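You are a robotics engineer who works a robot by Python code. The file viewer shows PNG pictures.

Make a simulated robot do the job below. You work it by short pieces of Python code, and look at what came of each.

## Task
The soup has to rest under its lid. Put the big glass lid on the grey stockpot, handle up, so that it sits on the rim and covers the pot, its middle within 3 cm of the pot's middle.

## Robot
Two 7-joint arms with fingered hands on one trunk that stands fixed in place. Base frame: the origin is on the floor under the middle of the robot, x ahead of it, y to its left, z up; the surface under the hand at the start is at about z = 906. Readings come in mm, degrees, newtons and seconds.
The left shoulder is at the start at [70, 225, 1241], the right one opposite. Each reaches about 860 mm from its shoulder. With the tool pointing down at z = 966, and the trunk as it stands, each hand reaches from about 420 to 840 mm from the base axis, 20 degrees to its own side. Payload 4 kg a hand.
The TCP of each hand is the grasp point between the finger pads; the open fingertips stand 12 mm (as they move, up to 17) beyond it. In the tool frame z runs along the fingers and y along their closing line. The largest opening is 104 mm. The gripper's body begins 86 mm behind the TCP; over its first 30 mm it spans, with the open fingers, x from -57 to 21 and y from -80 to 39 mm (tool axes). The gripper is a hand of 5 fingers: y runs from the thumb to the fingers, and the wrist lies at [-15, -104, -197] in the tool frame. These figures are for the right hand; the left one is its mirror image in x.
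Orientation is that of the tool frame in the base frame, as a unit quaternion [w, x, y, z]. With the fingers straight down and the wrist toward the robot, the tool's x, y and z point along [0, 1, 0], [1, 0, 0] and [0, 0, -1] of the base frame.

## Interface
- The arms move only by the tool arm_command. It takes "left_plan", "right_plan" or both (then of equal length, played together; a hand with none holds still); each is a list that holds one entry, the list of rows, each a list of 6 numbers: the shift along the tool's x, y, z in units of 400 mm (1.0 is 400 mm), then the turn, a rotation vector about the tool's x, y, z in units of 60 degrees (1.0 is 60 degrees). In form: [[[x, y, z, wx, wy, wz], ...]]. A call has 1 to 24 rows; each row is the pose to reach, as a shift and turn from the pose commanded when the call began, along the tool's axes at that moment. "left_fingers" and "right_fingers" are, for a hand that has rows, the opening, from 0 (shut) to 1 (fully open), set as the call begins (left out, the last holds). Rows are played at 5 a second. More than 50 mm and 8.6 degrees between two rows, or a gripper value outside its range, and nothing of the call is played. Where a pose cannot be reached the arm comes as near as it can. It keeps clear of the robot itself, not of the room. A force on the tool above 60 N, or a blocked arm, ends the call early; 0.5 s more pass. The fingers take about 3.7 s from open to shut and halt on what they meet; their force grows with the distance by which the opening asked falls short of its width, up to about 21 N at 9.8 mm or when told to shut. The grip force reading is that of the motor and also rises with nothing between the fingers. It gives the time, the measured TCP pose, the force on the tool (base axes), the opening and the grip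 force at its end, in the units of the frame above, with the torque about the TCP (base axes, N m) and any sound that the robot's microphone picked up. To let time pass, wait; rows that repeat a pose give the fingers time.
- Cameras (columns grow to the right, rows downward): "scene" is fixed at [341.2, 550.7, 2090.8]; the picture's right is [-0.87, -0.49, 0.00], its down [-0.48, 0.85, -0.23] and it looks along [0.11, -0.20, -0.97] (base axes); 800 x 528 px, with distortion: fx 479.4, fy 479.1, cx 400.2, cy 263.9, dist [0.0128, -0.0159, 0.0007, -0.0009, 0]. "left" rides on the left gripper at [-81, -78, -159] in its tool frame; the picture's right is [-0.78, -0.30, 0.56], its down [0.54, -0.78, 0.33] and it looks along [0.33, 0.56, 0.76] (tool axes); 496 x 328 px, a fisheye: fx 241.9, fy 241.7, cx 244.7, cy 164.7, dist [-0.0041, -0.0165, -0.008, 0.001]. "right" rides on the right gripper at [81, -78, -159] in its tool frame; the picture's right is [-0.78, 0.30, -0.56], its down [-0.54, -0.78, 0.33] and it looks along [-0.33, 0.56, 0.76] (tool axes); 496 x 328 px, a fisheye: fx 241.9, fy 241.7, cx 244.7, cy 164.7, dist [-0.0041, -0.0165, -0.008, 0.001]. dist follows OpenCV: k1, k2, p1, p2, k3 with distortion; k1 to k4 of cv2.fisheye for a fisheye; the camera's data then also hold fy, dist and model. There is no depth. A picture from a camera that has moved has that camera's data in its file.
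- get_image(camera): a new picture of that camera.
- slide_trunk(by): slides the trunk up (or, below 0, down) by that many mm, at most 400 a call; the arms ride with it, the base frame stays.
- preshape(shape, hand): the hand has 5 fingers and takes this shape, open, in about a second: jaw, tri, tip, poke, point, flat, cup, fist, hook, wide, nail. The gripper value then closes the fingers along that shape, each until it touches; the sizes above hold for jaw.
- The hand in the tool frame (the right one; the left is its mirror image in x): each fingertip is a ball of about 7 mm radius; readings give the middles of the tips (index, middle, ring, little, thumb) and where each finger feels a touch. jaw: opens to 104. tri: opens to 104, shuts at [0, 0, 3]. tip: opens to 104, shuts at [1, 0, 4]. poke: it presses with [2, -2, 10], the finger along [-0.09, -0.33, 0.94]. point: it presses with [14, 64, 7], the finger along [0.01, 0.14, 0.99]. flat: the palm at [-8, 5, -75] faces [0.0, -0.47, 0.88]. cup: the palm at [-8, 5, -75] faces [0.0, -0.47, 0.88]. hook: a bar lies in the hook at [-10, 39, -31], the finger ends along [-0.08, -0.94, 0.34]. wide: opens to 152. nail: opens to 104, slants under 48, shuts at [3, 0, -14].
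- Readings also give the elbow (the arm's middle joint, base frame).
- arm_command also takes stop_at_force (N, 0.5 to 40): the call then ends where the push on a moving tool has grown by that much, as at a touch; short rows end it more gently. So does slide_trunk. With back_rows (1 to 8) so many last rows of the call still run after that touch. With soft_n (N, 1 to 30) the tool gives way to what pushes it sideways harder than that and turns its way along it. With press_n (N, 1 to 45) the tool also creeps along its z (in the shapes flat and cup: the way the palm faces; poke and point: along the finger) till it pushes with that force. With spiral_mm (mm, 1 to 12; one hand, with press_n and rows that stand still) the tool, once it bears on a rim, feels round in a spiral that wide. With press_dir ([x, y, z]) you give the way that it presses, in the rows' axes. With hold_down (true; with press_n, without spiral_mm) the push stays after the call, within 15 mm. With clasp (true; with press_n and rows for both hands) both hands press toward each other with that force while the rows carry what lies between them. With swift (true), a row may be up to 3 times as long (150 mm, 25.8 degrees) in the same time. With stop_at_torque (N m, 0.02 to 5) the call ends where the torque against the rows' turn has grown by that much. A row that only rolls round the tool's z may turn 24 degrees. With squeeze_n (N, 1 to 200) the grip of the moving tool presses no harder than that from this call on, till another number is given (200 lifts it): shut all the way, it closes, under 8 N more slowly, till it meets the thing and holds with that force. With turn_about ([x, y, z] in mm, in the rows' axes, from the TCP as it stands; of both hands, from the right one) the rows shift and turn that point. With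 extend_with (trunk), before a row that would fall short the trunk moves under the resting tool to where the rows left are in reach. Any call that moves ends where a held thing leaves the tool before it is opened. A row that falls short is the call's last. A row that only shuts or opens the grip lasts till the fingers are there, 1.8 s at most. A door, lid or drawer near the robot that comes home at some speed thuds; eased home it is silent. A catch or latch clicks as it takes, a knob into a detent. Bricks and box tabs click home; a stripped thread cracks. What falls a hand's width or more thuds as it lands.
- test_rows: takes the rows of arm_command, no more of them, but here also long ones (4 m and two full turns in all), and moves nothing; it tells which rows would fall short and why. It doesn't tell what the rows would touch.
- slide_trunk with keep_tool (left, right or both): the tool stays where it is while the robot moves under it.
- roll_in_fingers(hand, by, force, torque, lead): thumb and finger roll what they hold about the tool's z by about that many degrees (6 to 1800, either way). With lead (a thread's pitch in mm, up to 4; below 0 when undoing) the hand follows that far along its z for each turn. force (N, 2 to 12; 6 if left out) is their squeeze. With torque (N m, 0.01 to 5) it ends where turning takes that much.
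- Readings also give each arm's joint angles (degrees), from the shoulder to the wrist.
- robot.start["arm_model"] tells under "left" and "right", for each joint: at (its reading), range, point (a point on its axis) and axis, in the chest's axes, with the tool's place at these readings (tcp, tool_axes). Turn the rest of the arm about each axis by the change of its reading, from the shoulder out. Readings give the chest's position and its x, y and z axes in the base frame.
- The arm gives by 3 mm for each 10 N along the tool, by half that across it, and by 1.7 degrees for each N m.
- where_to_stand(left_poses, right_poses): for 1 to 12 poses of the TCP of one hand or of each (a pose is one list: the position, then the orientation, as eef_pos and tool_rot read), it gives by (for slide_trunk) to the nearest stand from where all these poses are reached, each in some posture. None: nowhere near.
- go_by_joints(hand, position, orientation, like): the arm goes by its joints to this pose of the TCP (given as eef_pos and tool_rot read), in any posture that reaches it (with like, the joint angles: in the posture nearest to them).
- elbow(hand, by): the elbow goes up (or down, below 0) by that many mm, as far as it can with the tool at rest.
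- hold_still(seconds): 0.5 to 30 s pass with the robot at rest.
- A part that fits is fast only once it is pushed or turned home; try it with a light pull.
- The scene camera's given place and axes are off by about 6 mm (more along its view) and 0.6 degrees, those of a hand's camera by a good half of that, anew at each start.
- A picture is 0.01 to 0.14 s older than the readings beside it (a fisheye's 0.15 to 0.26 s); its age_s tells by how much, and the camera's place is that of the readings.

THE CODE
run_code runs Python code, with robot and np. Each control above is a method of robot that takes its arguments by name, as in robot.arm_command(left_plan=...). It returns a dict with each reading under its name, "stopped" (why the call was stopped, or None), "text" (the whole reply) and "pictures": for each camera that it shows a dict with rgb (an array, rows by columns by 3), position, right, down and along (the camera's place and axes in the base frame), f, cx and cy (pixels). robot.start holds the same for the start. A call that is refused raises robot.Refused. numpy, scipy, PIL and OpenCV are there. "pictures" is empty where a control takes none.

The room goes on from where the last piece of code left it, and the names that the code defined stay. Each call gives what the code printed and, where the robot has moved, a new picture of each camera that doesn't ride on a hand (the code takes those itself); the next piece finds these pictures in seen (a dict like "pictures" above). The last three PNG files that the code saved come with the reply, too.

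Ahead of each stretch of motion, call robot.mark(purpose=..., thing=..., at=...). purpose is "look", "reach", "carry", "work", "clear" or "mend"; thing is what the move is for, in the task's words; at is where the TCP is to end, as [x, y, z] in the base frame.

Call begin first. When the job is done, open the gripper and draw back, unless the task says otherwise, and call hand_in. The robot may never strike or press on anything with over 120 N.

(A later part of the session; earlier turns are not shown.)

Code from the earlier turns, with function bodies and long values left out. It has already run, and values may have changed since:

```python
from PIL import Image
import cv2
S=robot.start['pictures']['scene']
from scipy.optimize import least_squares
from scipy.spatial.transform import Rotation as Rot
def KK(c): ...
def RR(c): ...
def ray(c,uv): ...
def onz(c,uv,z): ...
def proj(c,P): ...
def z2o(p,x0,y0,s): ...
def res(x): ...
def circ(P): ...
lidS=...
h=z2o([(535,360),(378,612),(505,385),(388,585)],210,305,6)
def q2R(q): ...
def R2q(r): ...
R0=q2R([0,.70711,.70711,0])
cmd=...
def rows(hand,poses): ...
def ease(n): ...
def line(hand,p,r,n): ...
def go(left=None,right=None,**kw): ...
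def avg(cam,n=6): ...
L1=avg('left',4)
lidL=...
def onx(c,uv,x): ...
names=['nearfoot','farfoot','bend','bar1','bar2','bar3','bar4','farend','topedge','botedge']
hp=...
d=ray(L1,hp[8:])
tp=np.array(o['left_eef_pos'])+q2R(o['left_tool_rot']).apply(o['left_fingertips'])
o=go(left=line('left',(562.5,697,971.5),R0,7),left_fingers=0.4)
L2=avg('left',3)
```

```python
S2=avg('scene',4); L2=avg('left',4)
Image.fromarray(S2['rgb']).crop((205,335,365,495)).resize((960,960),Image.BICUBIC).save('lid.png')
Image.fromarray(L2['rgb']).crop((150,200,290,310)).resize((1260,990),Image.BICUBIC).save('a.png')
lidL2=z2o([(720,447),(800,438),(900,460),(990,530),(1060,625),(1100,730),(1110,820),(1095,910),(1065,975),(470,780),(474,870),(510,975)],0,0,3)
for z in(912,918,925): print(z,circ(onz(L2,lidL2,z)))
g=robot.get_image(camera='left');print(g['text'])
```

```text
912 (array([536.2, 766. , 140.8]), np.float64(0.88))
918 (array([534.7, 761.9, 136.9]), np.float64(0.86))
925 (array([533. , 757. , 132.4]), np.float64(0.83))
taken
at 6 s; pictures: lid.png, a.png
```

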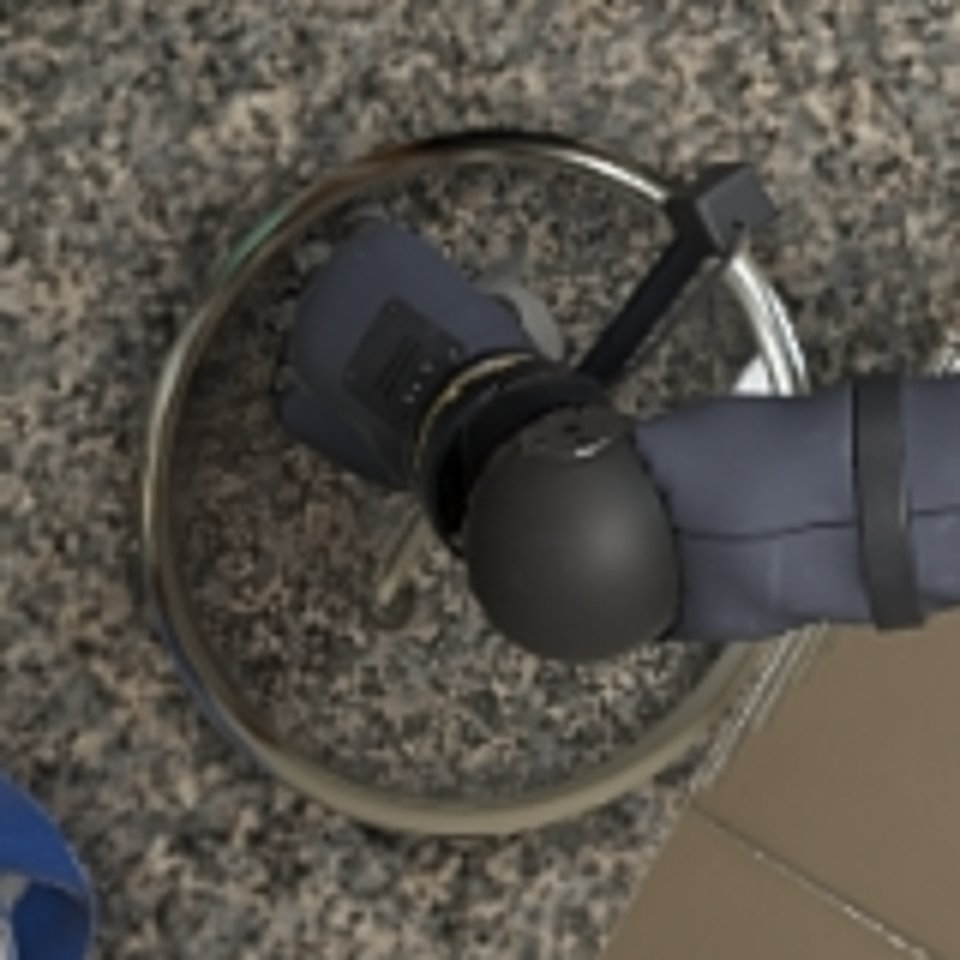

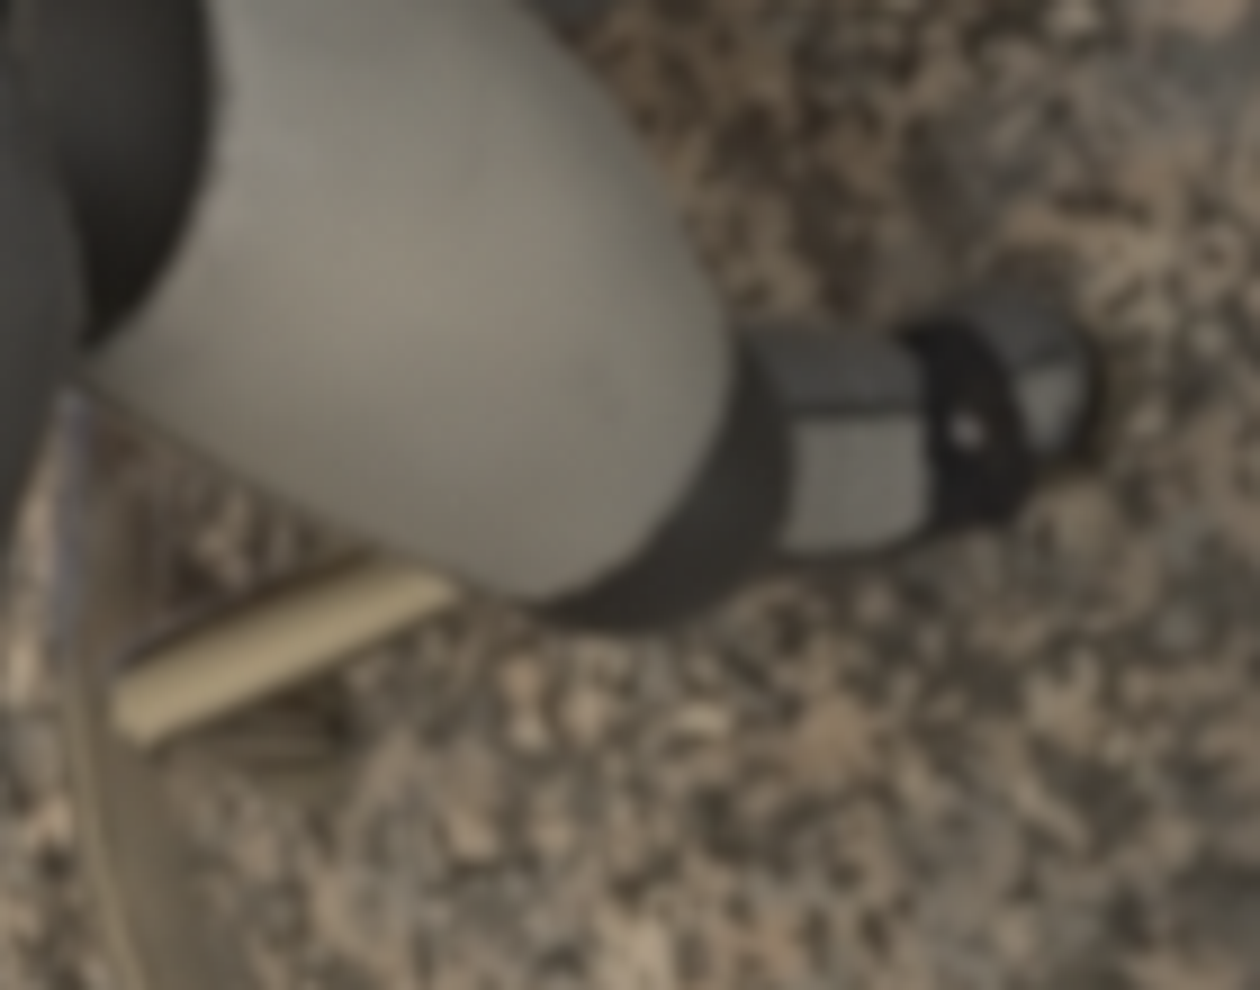

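```python
lidS2=z2o([(141,510),(155,400),(215,275),(320,178),(480,130),(600,147),(665,185),(785,310),(806,380),(700,738),(600,805),(470,837),(340,815),(230,745),(165,640)],205,335,6)
for z in(918,925): print('scene',z,circ(onz(S2,lidS2,z)))
print('scene far foot',onz(S2,z2o([(388,608)],205,335,6),948).round(1),'before',onz(S,h[1:2],948).round(1))
print('scene bar',onz(S2,z2o([(385,595),(420,535)],205,335,6),982).round(1))
hp2=z2o([(275,745),(125,700),(260,632),(400,570)],150,200,9)
for z in(940,945,950): print('foot',z,onz(L2,hp2[:1],z).round(1))
for z in(975,980,985): print('bar',z,onz(L2,hp2[1:],z).round(1).tolist())
# counter height from L1/L2 texture
def ortho(c,z,x0=640,x1=760,y0=470,y1=600):
    X,Y=np.meshgrid(np.arange(x0,x1,1.),np.arange(y0,y1,1.))
    uv=proj(c,np.c_[X.ravel(),Y.ravel(),np.full(X.size,z)]).astype(np.float32)
    return cv2.remap(cv2.cvtColor(c['rgb'],cv2.COLOR_RGB2GRAY),uv[:,0].reshape(X.shape),uv[:,1].reshape(X.shape),cv2.INTER_LINEAR).astype(float)
print([(z,round(np.corrcoef(ortho(L1,z,500,720,470,560).ravel(),ortho(L2,z,500,720,470,560).ravel())[0,1],2)) for z in range(890,930,3)])
def Rt(ax,ay,yaw=0): return Rot.from_euler('z',yaw,degrees=True)*Rot.from_euler('y',-ay,degrees=True)*Rot.from_euler('x',ax,degrees=True)*R0
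for a in[(0,0,0),(8,0,0),(10,0,0),(12,0,0),(8,8,0),(10,8,0),(10,8,-3),(12,8,-3),(12,10,-3)]:
    r=Rt(*a); w=np.array([534,758,974])+r.apply([15,-104,-197])
    print(a,w.round(0),np.linalg.norm(w-[70,224,1241]).round(0),robot.test_rows(left_plan=rows('left',[((534,695,980),R0),((534,758,974),r)]))['text'])
```

```text
scene 918 (array([534. , 759.4, 131.5]), np.float64(0.81))
scene 925 (array([532.9, 758.2, 130.7]), np.float64(0.81))
scene far foot [[532.5 811.  948. ]] before [[560.7 754.2 948. ]]
scene bar [[530.2 800.1 982. ]
 [530.5 776.3 982. ]]
foot 940 [[535.8 823.7 940. ]]
foot 945 [[534.4 818.1 945. ]]
foot 950 [[533.  812.6 950. ]]
bar 975 [[537.0, 808.1, 975.0], [538.0, 783.3, 975.0], [537.8, 761.2, 975.0]]
bar 980 [[535.3, 801.8, 980.0], [536.2, 777.8, 980.0], [536.0, 756.5, 980.0]]
bar 985 [[533.5, 795.5, 985.0], [534.4, 772.3, 985.0], [534.2, 751.7, 985.0]]
[(890, np.float64(0.53)), (893, np.float64(0.61)), (896, np.float64(0.69)), (899, np.float64(0.76)), (902, np.float64(0.83)), (905, np.float64(0.88)), (908, np.float64(0.91)), (911, np.float64(0.9)), (914, np.float64(0.87)), (917, np.float64(0.81)), (920, np.float64(0.72)), (923, np.float64(0.62)), (926, np.float64(0.52)), (929, np.float64(0.43))]
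(0, 0, 0) [ 430.  773. 1171.] 660.0 left hand would fall short: row 2 (row 2: the arm is stretched; short by 18.0 mm and 0.0 degrees; no clear posture reaches the last pose from here; it does with the tool turned by [30.0, 0.0, 0.0] degrees about the base axes; with extend_with the robot looks for a place from which the rows are in reach)
left fingertips at the last pose, as now bent (base frame): [[561.0, 752.0, 970.0], [561.0, 769.0, 970.0], [561.0, 785.0, 974.0], [563.0, 800.0, 986.0], [504.0, 757.0, 971.0]]
(8, 0, 0) [ 430.  745. 1171.] 637.0 every row is in reach
left fingertips at the last pose, as now bent (base frame): [[561.0, 753.0, 969.0], [561.0, 770.0, 972.0], [561.0, 785.0, 978.0], [563.0, 798.0, 992.0], [504.0, 758.0, 971.0]]
(10, 0, 0) [ 430.  739. 1171.] 632.0 every row is in reach
left fingertips at the last pose, as now bent (base frame): [[561.0, 753.0, 969.0], [561.0, 770.0, 972.0], [561.0, 785.0, 979.0], [563.0, 797.0, 993.0], [504.0, 758.0, 971.0]]
(12, 0, 0) [ 430.  732. 1170.] 626.0 every row is in reach
left fingertips at the last pose, as now bent (base frame): [[561.0, 753.0, 969.0], [561.0, 770.0, 972.0], [561.0, 785.0, 980.0], [563.0, 797.0, 995.0], [504.0, 758.0, 971.0]]
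(8, 8, 0) [ 404.  745. 1155.] 625.0 every row is in reach
left fingertips at the last pose, as now bent (base frame): [[561.0, 753.0, 973.0], [561.0, 770.0, 976.0], [560.0, 785.0, 982.0], [560.0, 798.0, 996.0], [505.0, 758.0, 967.0]]
(10, 8, 0) [ 404.  739. 1154.] 619.0 every row is in reach
left fingertips at the last pose, as now bent (base frame): [[561.0, 753.0, 973.0], [561.0, 770.0, 976.0], [560.0, 785.0, 983.0], [560.0, 797.0, 997.0], [505.0, 758.0, 967.0]]
(10, 8, -3) [ 403.  745. 1154.] 625.0 every row is in reach
left fingertips at the last pose, as now bent (base frame): [[561.0, 751.0, 973.0], [561.0, 768.0, 976.0], [561.0, 783.0, 983.0], [562.0, 796.0, 997.0], [505.0, 759.0, 967.0]]
(12, 8, -3) [ 403.  739. 1153.] 619.0 every row is in reach
left fingertips at the last pose, as now bent (base frame): [[561.0, 752.0, 973.0], [561.0, 768.0, 976.0], [561.0, 783.0, 984.0], [562.0, 795.0, 999.0], [505.0, 759.0, 967.0]]
(12, 10, -3) [ 396.  739. 1149.] 617.0 every row is in reach
left fingertips at the last pose, as now bent (base frame): [[561.0, 752.0, 974.0], [561.0, 768.0, 977.0], [561.0, 783.0, 984.0], [561.0, 795.0, 999.0], [505.0, 759.0, 966.0]]
at 6 s; pictures: scene
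```

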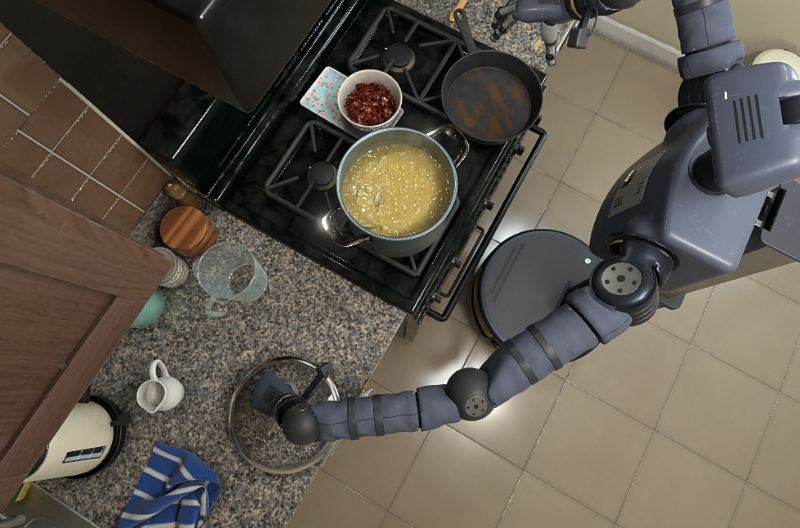

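```python
RG=Rt(11,3,0)
ok=True
for yaw in(0,-25):
    Ry=Rot.from_euler('z',yaw,degrees=True)*RG
    t=robot.test_rows(left_plan=rows('left',[((534,695,980),R0),((535,758,976),RG),((530,745,1060),RG),((520,640,1210),RG),((530,480,1265),RG),((548,201,1255),Ry),((548,201,1175),Ry)]))['text'];print(yaw,t)
    if yaw==0: ok=t.startswith('every')
def sl(r0,r1,s): return r0*Rot.from_rotvec((r0.inv()*r1).as_rotvec()*s)
if ok:
    robot.mark(purpose='mend',thing='big glass lid',at=[534,757,976])
    P=[((558,694,974),0),((548,693,978),.05),((538,697,981),.2),((535.5,711,982),.45),((535.5,730,981),.7),((535.5,747,979),.9),((535.5,756,977),.98),((535.5,758.5,976),1)]
    o=go(left=[(p,sl(R0,RG,s)) for p,s in P])
    L3=avg('left',3)
    Image.fromarray(L3['rgb']).resize((1488,984),Image.BICUBIC).save('a.png')
    print(((proj(L3,[(534.5,704,948),(534.5,716,984),(534,757,984)])+.5)*3).round(0))
```

```text
0 every row is in reach
left fingertips at the last pose, as now bent (base frame): [[575.0, 196.0, 1171.0], [575.0, 213.0, 1175.0], [574.0, 228.0, 1182.0], [576.0, 240.0, 1196.0], [518.0, 201.0, 1170.0]]
-25 every row is in reach
left fingertips at the last pose, as now bent (base frame): [[570.0, 184.0, 1171.0], [577.0, 200.0, 1175.0], [583.0, 213.0, 1182.0], [589.0, 224.0, 1196.0], [520.0, 213.0, 1170.0]]
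clock: 7.6
left_eef_pos: [534.2, 758.5, 976.9]
left_tool_rot: [-0.048, 0.702, 0.706, 0.086]
left_force: [0.1, 0.0, -0.3]
left_torque: [0.01, -0.01, -0.01]
left_finger_gap: 41.8
left_gripper_force: 0.1
left_shape: jaw
left_fingertips: [[-6.3, 27.8, 4.0], [11.2, 27.1, 4.4], [26.7, 28.2, 0.2], [41.7, 30.2, -12.4], [-0.3, -28.6, 2.5]]
left_joint angles: [54.5, 67.7, -37.5, 34.6, 88.1, -53.5, -49.4]
left_elbow: [192.9, 526.1, 1174.1]
right_eef_pos: [439.6, -89.1, 1294.9]
right_tool_rot: [0.0, 0.707, 0.707, -0.001]
right_force: [0.0, -0.1, -0.3]
right_torque: [-0.02, 0.0, 0.0]
right_finger_gap: 103.8
right_gripper_force: 0.2
right_shape: jaw
right_fingertips: [[5.8, 58.0, 2.9], [-10.9, 57.7, 3.7], [-27.9, 59.0, 0.2], [-43.3, 56.6, -19.1], [0.0, -59.5, 2.5]]
right_joint angles: [124.1, 35.4, -79.0, 113.7, -88.5, 99.5, -101.7]
right_elbow: [299.3, -400.0, 1401.7]
left joints allow a turn about the tool's z of: [10.0, -120.0]
trunk travel left (down, up): [-736.0, 204.0]
chest position: [0.6, -0.8, 1241.1]
chest axes: [[1.0, 0.0, -0.0004], [0.0, 1.0, -0.0002], [0.0004, 0.0002, 1.0]]
[[961. 535.]
 [848. 530.]
 [732. 621.]]
at 8 s; pictures: scene, a.png
```

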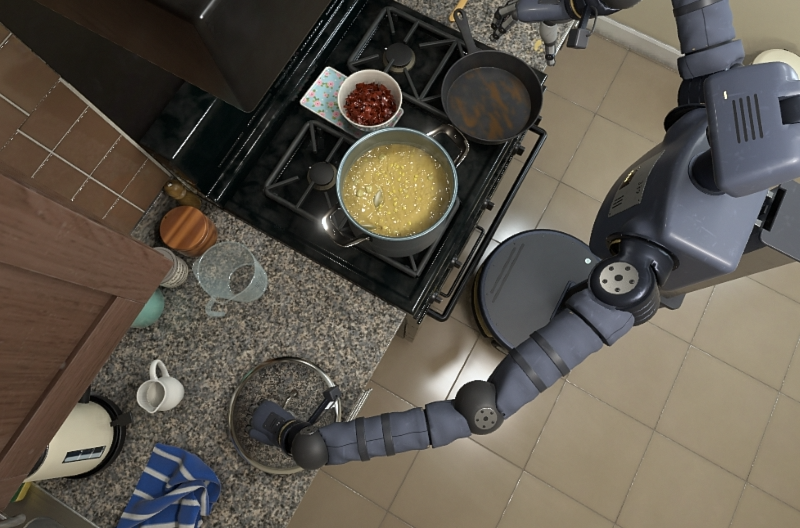

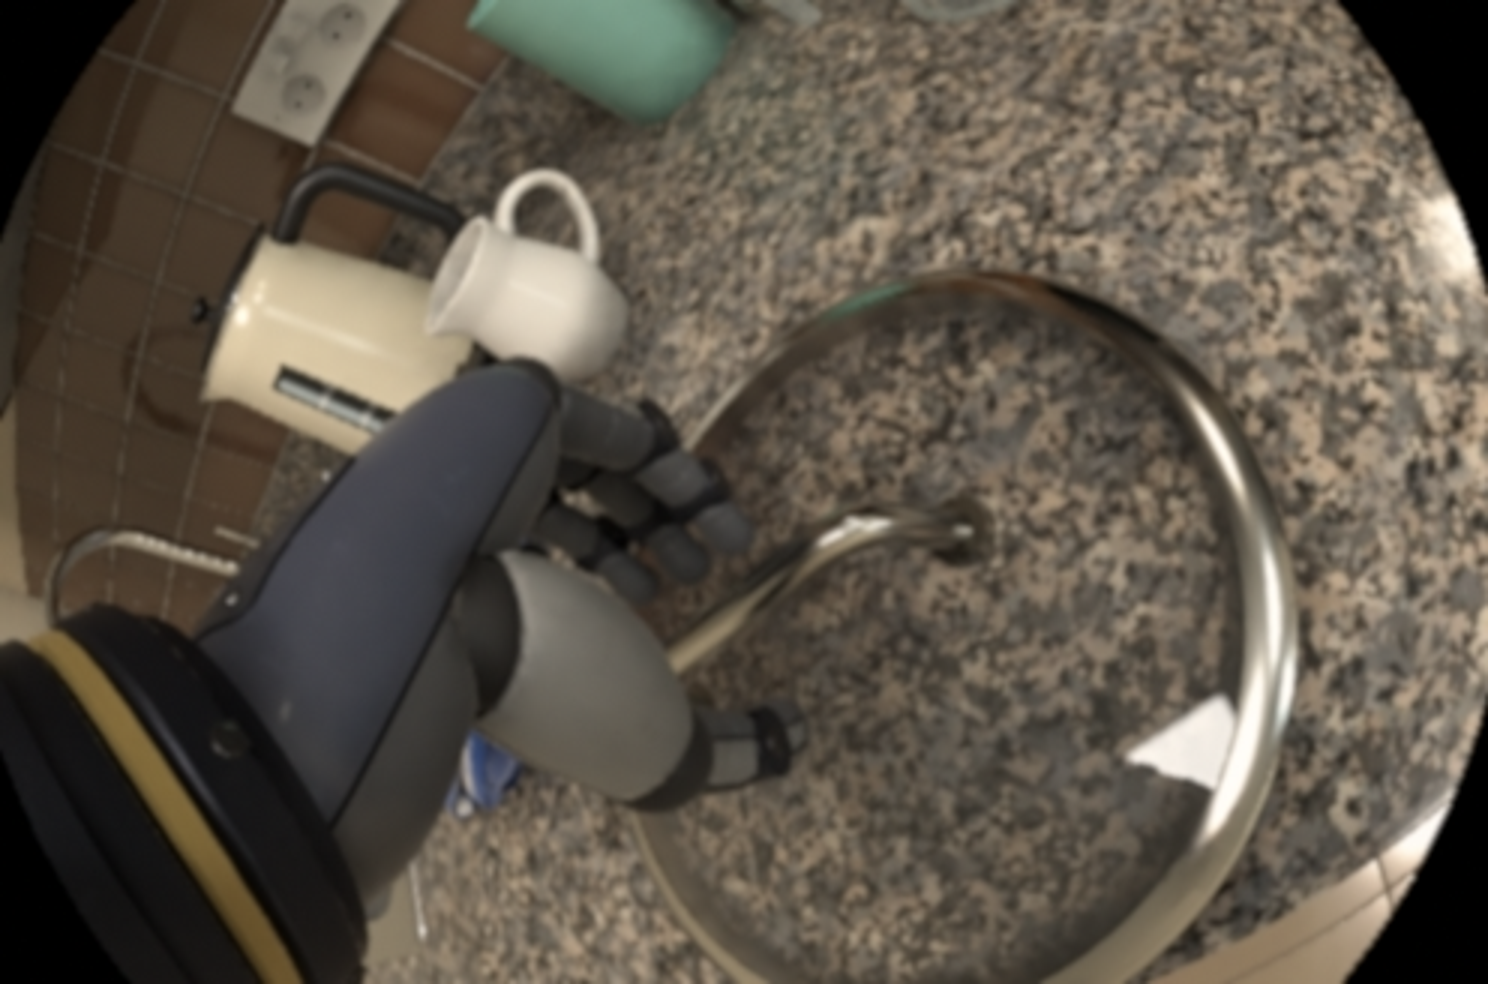

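```python
robot.mark(purpose='reach',thing='big glass lid',at=[534,758,976])
o=go(left=[cmd['left']],left_fingers=0.0)
L4=avg('left',3)
Image.fromarray(L4['rgb']).resize((1488,984),Image.BICUBIC).save('a.png')
```

```text
clock: 10.2
left_eef_pos: [532.9, 758.7, 975.1]
left_tool_rot: [-0.049, 0.702, 0.705, 0.085]
left_force: [-0.9, 0.0, -1.2]
left_mean force: [0.16, 0.11, -0.05]
left_torque: [-0.05, 0.0, 0.01]
left_finger_gap: 0.2
left_gripper_force: 21.6
left_shape: jaw
left_fingertips: [[-7.7, 2.7, 3.4], [10.1, 4.0, 1.9], [27.7, 7.3, 0.3], [43.8, 1.5, -12.4], [-0.8, -7.2, 2.5]]
left_touch: [[-9.4, 4.8, -11.3], [11.1, 2.4, -2.4], [28.1, 3.7, -1.5], -, [-0.8, -5.1, -6.8]]
left_joint angles: [54.1, 68.0, -37.5, 35.3, 88.1, -53.5, -48.9]
left_elbow: [189.9, 527.1, 1173.1]
right_eef_pos: [440.8, -88.6, 1294.9]
right_tool_rot: [0.0, 0.707, 0.707, -0.001]
right_force: [-0.4, -1.0, 0.2]
right_mean force: [-0.1, -0.1, -0.06]
right_torque: [0.01, 0.02, -0.02]
right_finger_gap: 103.8
right_gripper_force: 0.0
right_shape: jaw
right_fingertips: [[5.8, 58.0, 2.9], [-10.9, 57.7, 3.7], [-27.9, 59.0, 0.2], [-43.3, 56.6, -19.1], [0.0, -59.5, 2.5]]
right_joint angles: [124.1, 35.4, -79.0, 113.6, -88.4, 99.5, -101.7]
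right_elbow: [299.3, -400.0, 1401.7]
left joints allow a turn about the tool's z of: [10.0, -120.0]
trunk travel left (down, up): [-736.0, 204.0]
chest position: [1.5, 1.3, 1240.6]
chest axes: [[1.0, 0.0001, -0.0008], [-0.0001, 1.0, -0.0014], [0.0008, 0.0014, 1.0]]
at 10 s; pictures: scene, a.png
```

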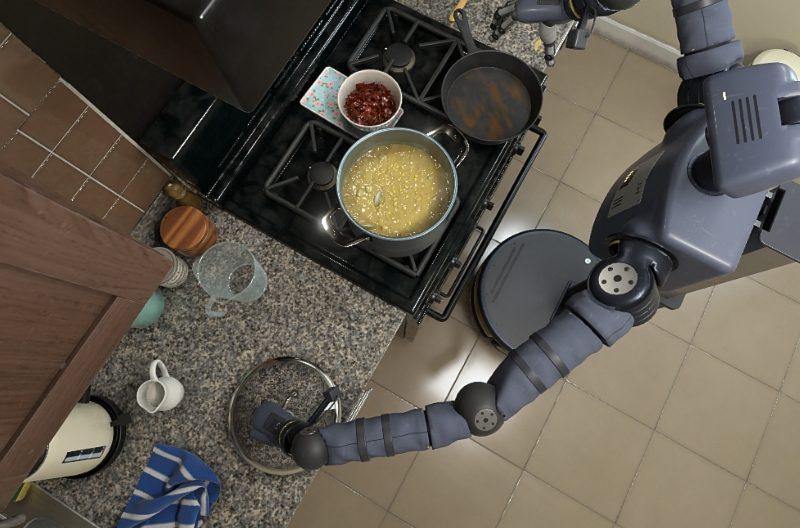

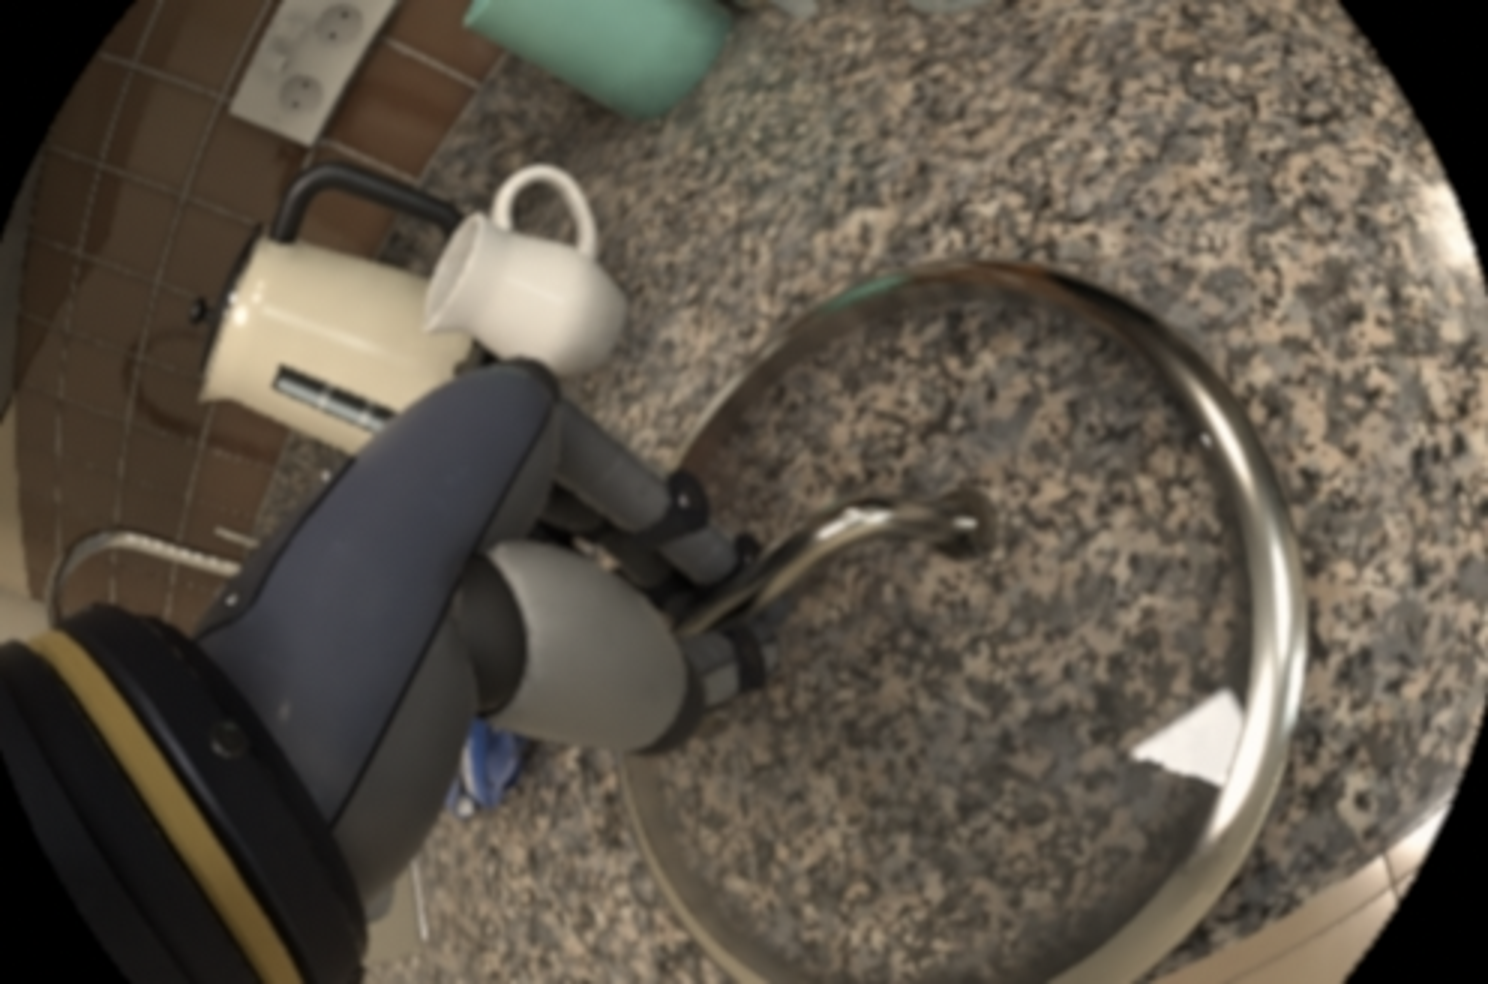

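```python
oG=o
robot.mark(purpose='carry',thing='big glass lid',at=[535,750,1040])
o=go(left=[((535.5,758.5-dy,976+dz),RG) for dy,dz in[(0,3),(0,9),(0,18),(1,31),(3,45),(6,57),(8,64)]])
L5=avg('left',3)
Image.fromarray(L5['rgb']).resize((1488,984),Image.BICUBIC).save('a.png')
```

```text
clock: 12.7
left_eef_pos: [535.1, 748.3, 1037.9]
left_tool_rot: [-0.049, 0.701, 0.706, 0.085]
left_force: [0.1, -0.6, -5.3]
left_torque: [0.01, 0.02, 0.0]
left_finger_gap: 0.2
left_gripper_force: 20.9
left_shape: jaw
left_fingertips: [[-7.4, 3.1, 4.7], [9.7, 3.2, 2.2], [27.9, 6.2, 0.0], [43.8, 1.5, -12.4], [-0.1, -6.2, 2.4]]
left_touch: [[-5.7, 3.9, -5.9], [9.1, 1.2, -2.3], [27.9, 2.8, -4.1], -, [0.1, -4.4, -5.4]]
left_joint angles: [58.6, 72.0, -37.7, 43.5, 83.4, -59.7, -41.1]
left_elbow: [174.1, 534.7, 1196.0]
right_eef_pos: [440.8, -88.9, 1294.8]
right_tool_rot: [0.0, 0.707, 0.707, -0.001]
right_force: [-0.4, 0.3, -0.7]
right_torque: [-0.01, 0.04, 0.0]
right_finger_gap: 103.8
right_gripper_force: 0.1
right_shape: jaw
right_fingertips: [[5.8, 58.0, 2.9], [-10.9, 57.7, 3.7], [-27.9, 59.0, 0.2], [-43.3, 56.6, -19.1], [0.0, -59.5, 2.5]]
right_joint angles: [124.1, 35.4, -79.0, 113.6, -88.4, 99.5, -101.7]
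right_elbow: [299.3, -400.0, 1401.7]
left joints allow a turn about the tool's z of: [10.0, -120.0]
trunk travel left (down, up): [-736.0, 204.0]
chest position: [1.5, 1.0, 1240.6]
chest axes: [[1.0, 0.0, -0.0008], [0.0, 1.0, -0.0012], [0.0008, 0.0012, 1.0]]
at 13 s; pictures: scene, a.png
```

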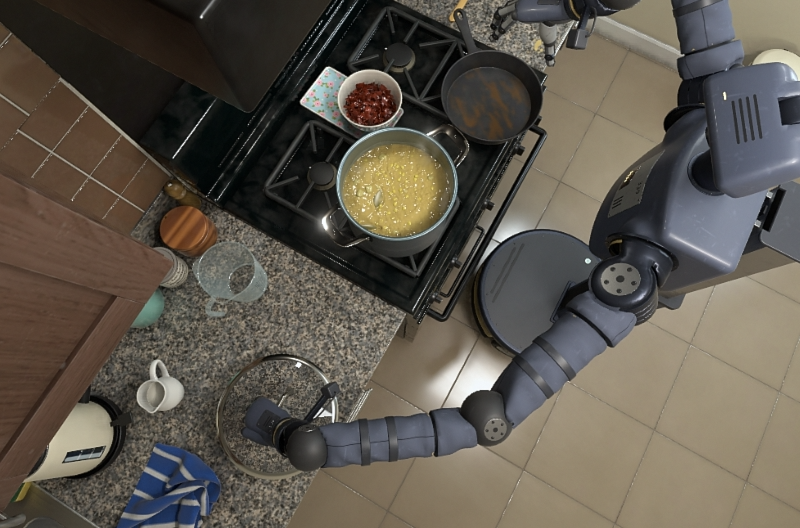

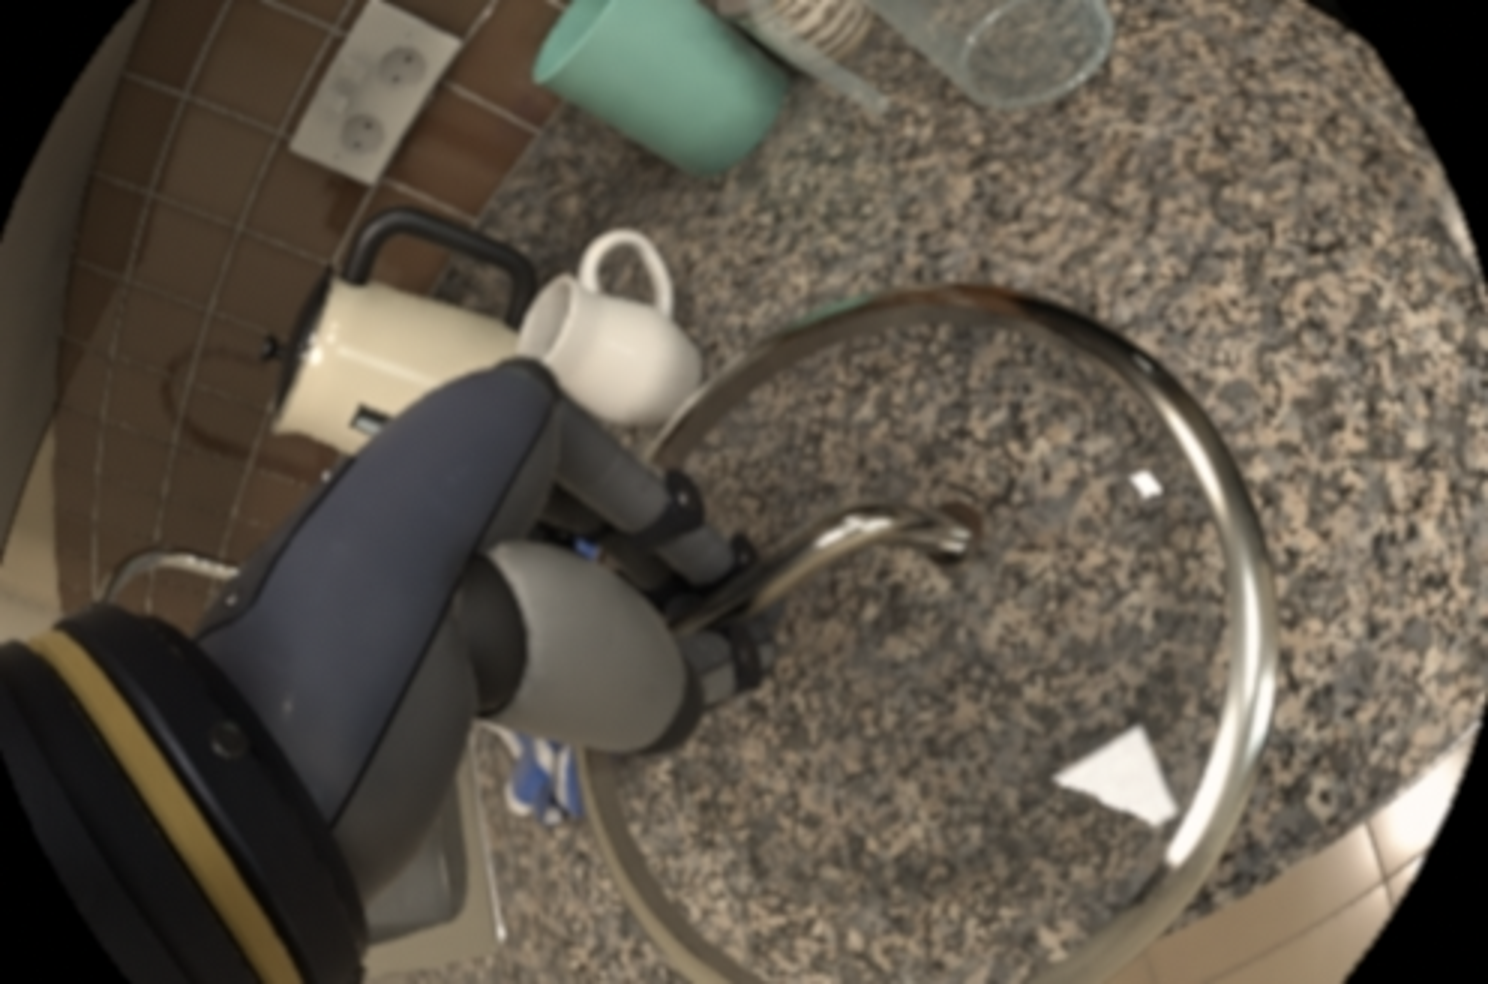

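```python
def fit3(c,uv,r,x0):
    d=ray(c,uv);p=np.array(c['position'])
    def f(x):
        n=np.array([x[3],x[4],1.]);n/=np.linalg.norm(n)
        P=p+d*(((x[:3]-p)@n)/(d@n))[:,None]
        return np.linalg.norm(P-x[:3],axis=1)-r
    s=least_squares(f,[*x0,0,0]);return s.x[:3],np.degrees(np.arctan(s.x[3:])),np.std(s.fun)
e4=z2o([(680,445),(750,360),(850,290),(980,259),(1100,285),(1200,365),(1275,485),(1308,630),(1285,780),(1220,880),(1130,975),(622,780),(655,880),(730,975)],0,0,3)
e5=z2o([(648,450),(720,370),(830,307),(960,282),(1080,312),(1180,390),(1250,510),(1279,650),(1255,790),(1185,900),(1090,978),(581,780),(610,880),(690,975)],0,0,3)
print(fit3(L4,e4,132,[534,757,925]),oG['left_eef_pos'])
print(fit3(L5,e5,132,[534,750,985]),o['left_eef_pos'])
Sn=seen['scene']
a=S['rgb'][115:260,320:470].astype(float).mean(2);b=Sn['rgb'][115:260,320:470].astype(float).mean(2)
print('pot shift px',cv2.phaseCorrelate(a,b))
```

```text
(array([534.57172122, 755.37139446, 926.25342339]), array([-0.88391779, -0.43583872]), np.float64(0.9941774907021458)) [532.9, 758.7, 975.1]
(array([534.70508009, 751.23150502, 989.80136105]), array([-2.38382784, -7.79388957]), np.float64(1.259271239878421)) [535.1, 748.3, 1037.9]
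pot shift px ((-0.019765736622289864, 0.014754954307520052), 0.978832172784152)
at 13 s; pictures: none, as the robot has not moved
```

```python
Rc=Rot.from_euler('y',1.6,degrees=True)*Rot.from_euler('x',-7.4,degrees=True)
RP=Rc*RG
off=Rc.apply(np.array([534.7,751.2,989.8])-o['left_eef_pos']);print(off)
tgt=np.array([548.5-off[0],201-off[1],1225])
B=np.array([cmd['left'][0],[530,720,1270],[535,520,1275],tgt])
t=np.linspace(0,1,400)[:,None]
C=(1-t)**3*B[0]+3*t*(1-t)**2*B[1]+3*t*t*(1-t)*B[2]+t**3*B[3]
sC=np.r_[0,np.cumsum(np.linalg.norm(np.diff(C,axis=0),axis=1))]
path=[(np.array([np.interp(s*sC[-1],sC,C[:,k]) for k in range(3)]),sl(RG,RP,min(1,max(0,(s-.05)/.6)))) for s in ease(24)]
print(sC[-1],[p.round(0).tolist() for p,_ in path])
tt=robot.test_rows(left_plan=rows('left',path))['text'];print(tt)
if tt.startswith('every') and all(p[2]>1215 for p,_ in path if p[1]<540):
    robot.mark(purpose='carry',thing='big glass lid',at=[float(x) for x in tgt.round(0)])
    o=go(left=path)
    L6=avg('left',4)
    Image.fromarray(L6['rgb']).resize((1488,984),Image.BICUBIC).save('a.png')
    R6=avg('right',3)
    Image.fromarray(R6['rgb']).resize((1488,984),Image.BICUBIC).save('b.png')
```

```text
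[ -1.74211792  -3.31922182 -48.04297859]
660.0622465402905 [[535.0, 750.0, 1043.0], [535.0, 749.0, 1053.0], [535.0, 746.0, 1068.0], [534.0, 741.0, 1088.0], [534.0, 733.0, 1112.0], [534.0, 721.0, 1138.0], [533.0, 703.0, 1165.0], [533.0, 679.0, 1191.0], [534.0, 648.0, 1213.0], [534.0, 612.0, 1229.0], [535.0, 573.0, 1240.0], [537.0, 532.0, 1247.0], [538.0, 491.0, 1250.0], [539.0, 451.0, 1251.0], [541.0, 411.0, 1249.0], [543.0, 374.0, 1247.0], [544.0, 339.0, 1243.0], [545.0, 306.0, 1240.0], [547.0, 277.0, 1236.0], [548.0, 253.0, 1232.0], [549.0, 232.0, 1229.0], [550.0, 217.0, 1227.0], [550.0, 208.0, 1226.0], [550.0, 204.0, 1225.0]]
every row is in reach
left fingertips at the last pose, as now bent (base frame): [[553.0, 198.0, 1221.0], [552.0, 214.0, 1224.0], [556.0, 232.0, 1227.0], [550.0, 247.0, 1240.0], [543.0, 204.0, 1223.0]]
clock: 18.5
left_eef_pos: [550.6, 203.4, 1226.4]
left_tool_rot: [-0.013, 0.704, 0.71, 0.028]
left_force: [1.4, 0.1, -6.1]
left_torque: [0.05, 0.03, 0.03]
left_finger_gap: 0.2
left_gripper_force: 20.7
left_shape: jaw
left_fingertips: [[-6.1, 3.4, 4.1], [9.7, 3.2, 2.2], [27.2, 7.1, 0.5], [43.8, 1.5, -12.4], [-0.1, -6.2, 2.4]]
left_touch: [[-6.6, 4.0, -5.5], [9.2, 0.4, -2.7], [27.1, 3.4, -4.3], [39.6, -0.4, -9.0], [0.4, -5.2, -5.9]]
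left_joint angles: [91.5, 43.6, -57.9, 107.2, 64.5, -103.9, 51.5]
left_elbow: [318.5, 439.3, 1257.2]
right_eef_pos: [439.1, -90.5, 1293.9]
right_tool_rot: [0.0, 0.707, 0.707, -0.001]
right_force: [-0.3, -0.2, -1.3]
right_torque: [-0.03, 0.01, -0.02]
right_finger_gap: 103.8
right_gripper_force: 0.0
right_shape: jaw
right_fingertips: [[5.8, 58.0, 2.9], [-10.9, 57.7, 3.7], [-27.9, 59.0, 0.2], [-43.3, 56.6, -19.1], [0.0, -59.5, 2.5]]
right_joint angles: [124.7, 35.5, -79.7, 113.6, -88.1, 99.0, -101.7]
right_elbow: [298.2, -400.3, 1403.8]
left joints allow a turn about the tool's z of: [140.0, -130.0]
trunk travel left (down, up): [-736.0, 204.0]
chest position: [0.7, 0.5, 1240.1]
chest axes: [[1.0, 0.0, -0.0009], [0.0, 1.0, -0.0003], [0.0009, 0.0003, 1.0]]
at 19 s; pictures: scene, a.png, b.png
```

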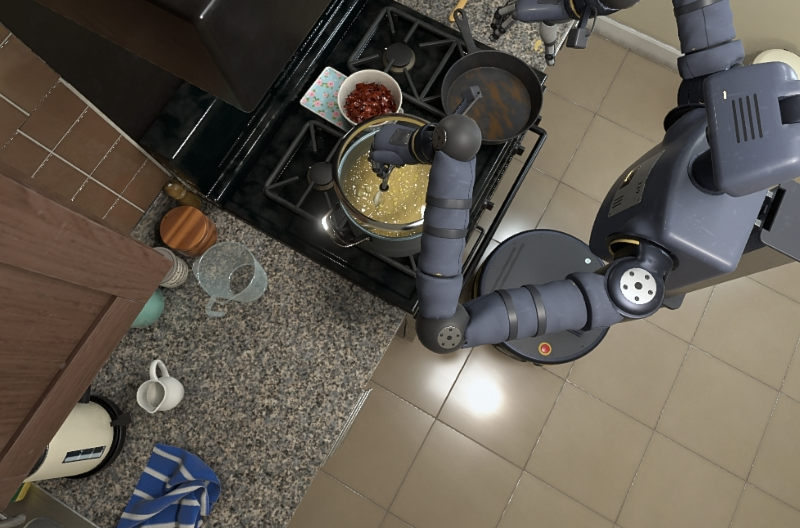

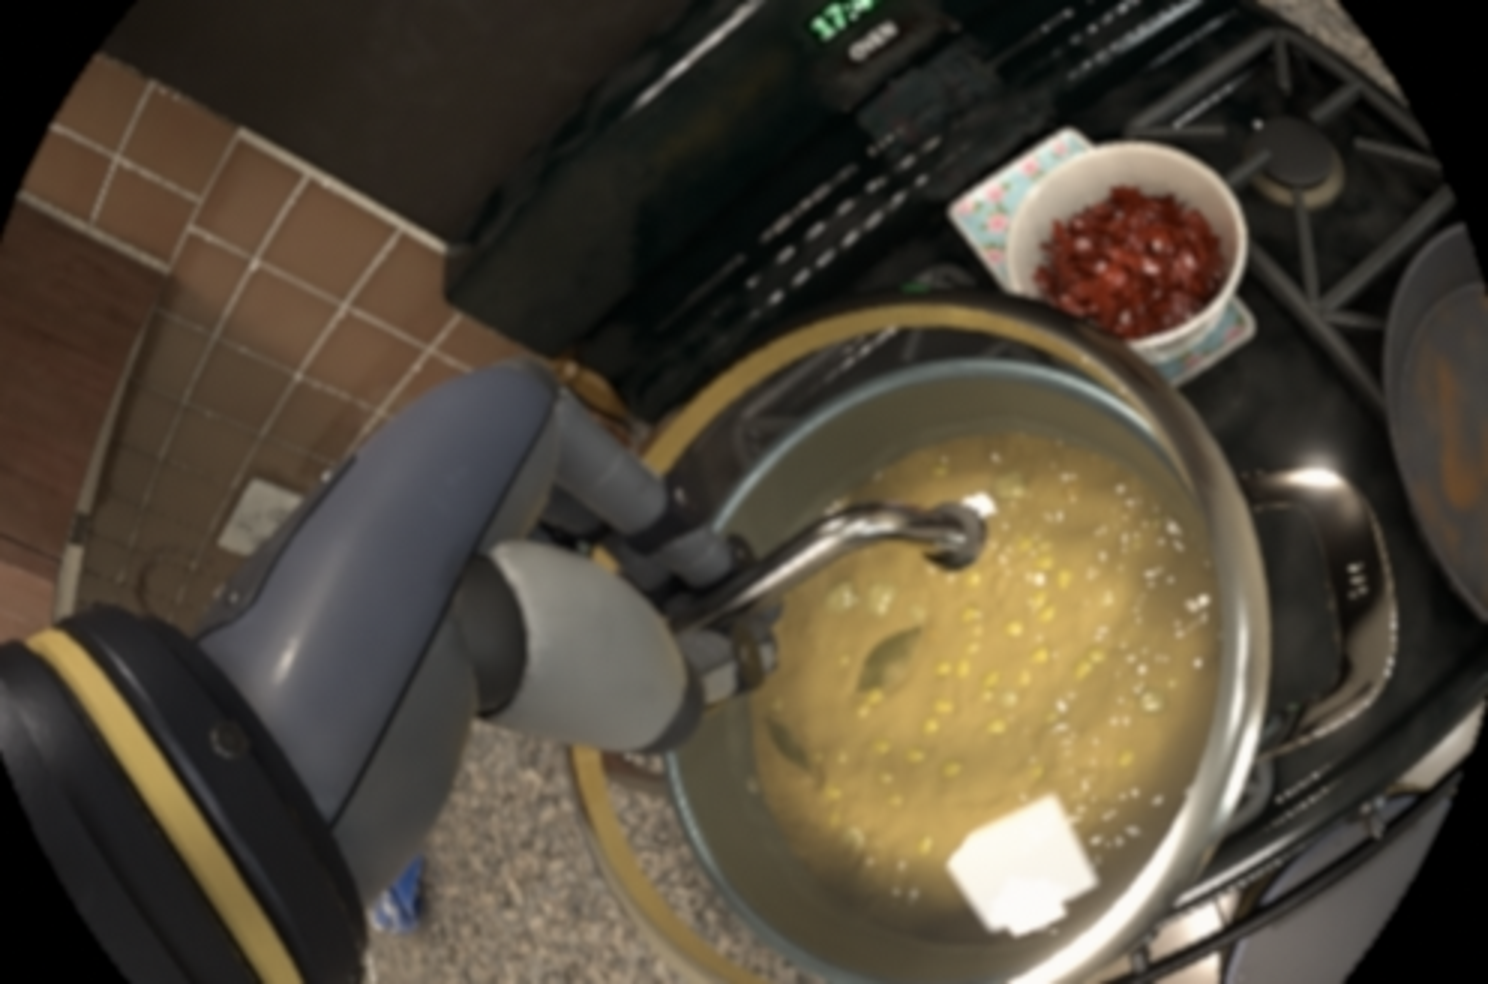

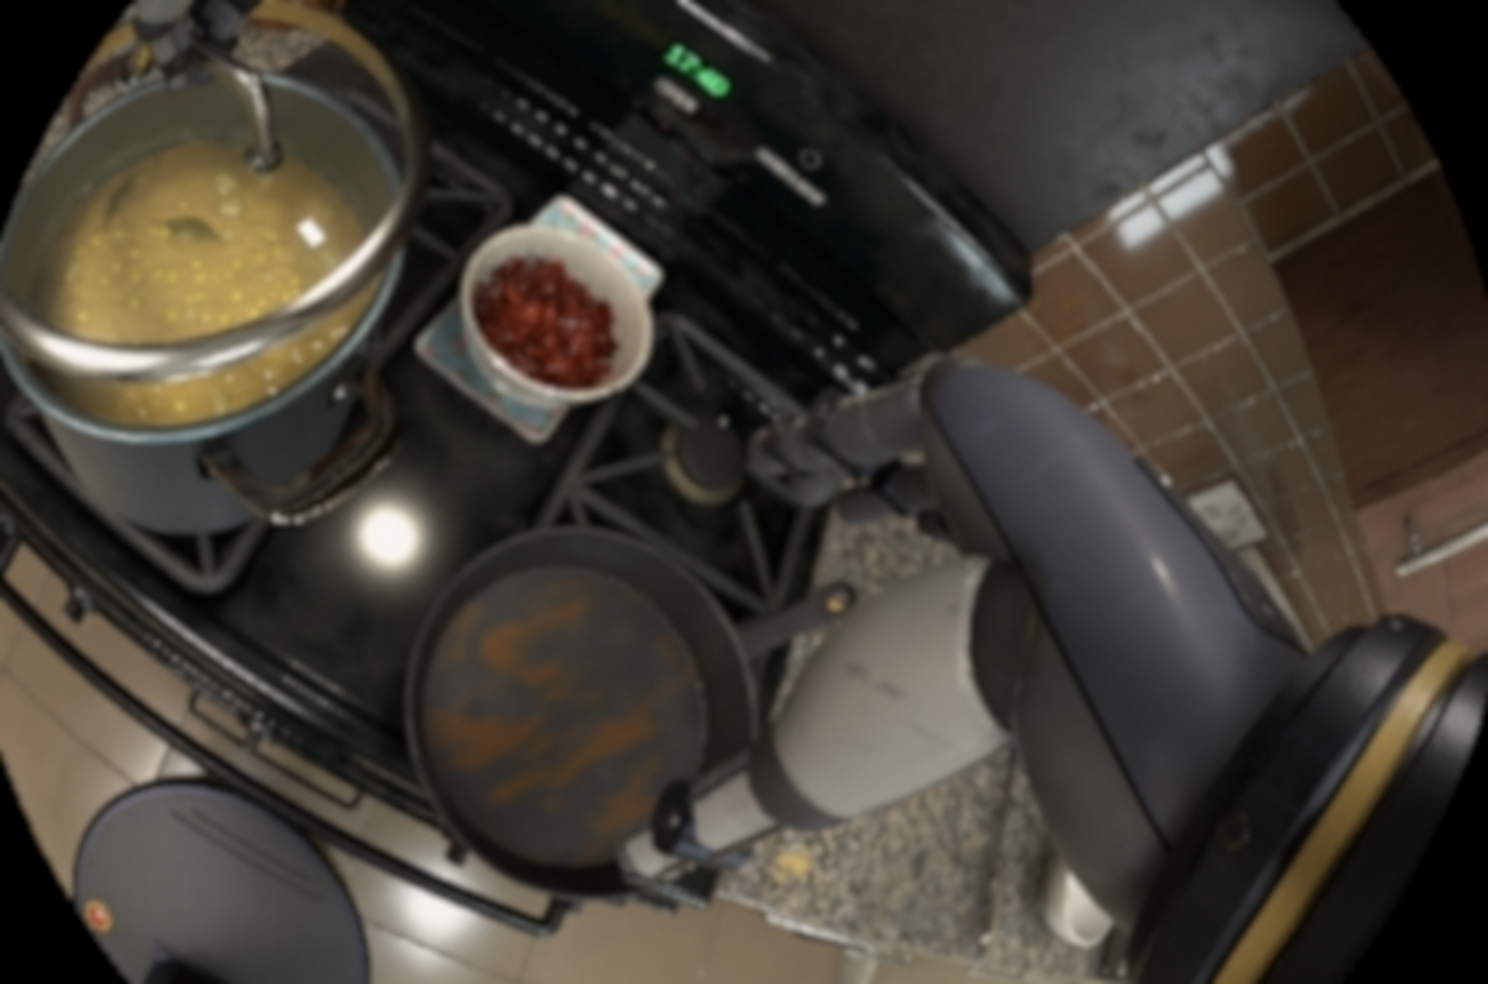

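```python
e6=z2o([(636,452),(720,366),(830,308),(950,289),(1070,318),(1170,392),(1240,505),(1272,650),(1248,790),(1178,900),(1080,982),(571,770),(600,875),(685,978)],0,0,3)
p6=z2o([(712,520),(770,445),(860,385),(985,358),(1070,374),(1130,408),(665,765),(692,850),(750,922),(830,977)],0,0,3)
fl=fit3(L6,e6,132,[548,201,1178]);print(fl)
for z in(1115,1120,1125,1130): print(z,circ(onz(L6,p6,z)))
print(fit3(L6,p6,131,[548,201,1122]))
def ring(c,r,ang=(0,0)):
    n=np.array([*np.tan(np.radians(ang)),1]);n/=np.linalg.norm(n);u=np.cross([0,1,0],n);u/=np.linalg.norm(u);v=np.cross(n,u)
    a=np.linspace(0,2*np.pi,72)[:,None];return np.array(c)+r*(np.cos(a)*u+np.sin(a)*v)
def over(c,rings,s,box,fn):
    im=np.array(Image.fromarray(c['rgb']).crop(box).resize(((box[2]-box[0])*s,(box[3]-box[1])*s),Image.BICUBIC))
    for P,col in rings:
        for u in (proj(c,P)-box[:2]+.5)*s-.5: cv2.circle(im,(int(round(u[0])),int(round(u[1]))),2,col,-1)
    Image.fromarray(im).save(fn)
rg=[(ring(fl[0],132,fl[1]),(255,0,0)),(ring([548.5,201,1122],131),(0,255,0))]
over(L6,rg,4,(170,80,440,328),'a.png');over(avg('scene',3),rg,6,(315,100,475,260),'b.png');over(R6,rg,6,(0,0,160,160),'c.png')
```

```text
(array([ 550.53990937,  202.22954879, 1175.9697748 ]), array([-2.42896093, -2.18811366]), np.float64(1.2796248623635105))
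1115 (array([554.5, 204. , 133.9]), np.float64(0.59))
1120 (array([552.9, 202.3, 131.3]), np.float64(0.58))
1125 (array([551.2, 200.6, 128.8]), np.float64(0.57))
1130 (array([549.6, 198.9, 126.3]), np.float64(0.56))
(array([ 554.33624917,  203.37256891, 1121.00786174]), array([0.98465807, 0.80860968]), np.float64(0.5329146951969266))
at 19 s; pictures: a.png, b.png, c.png
```

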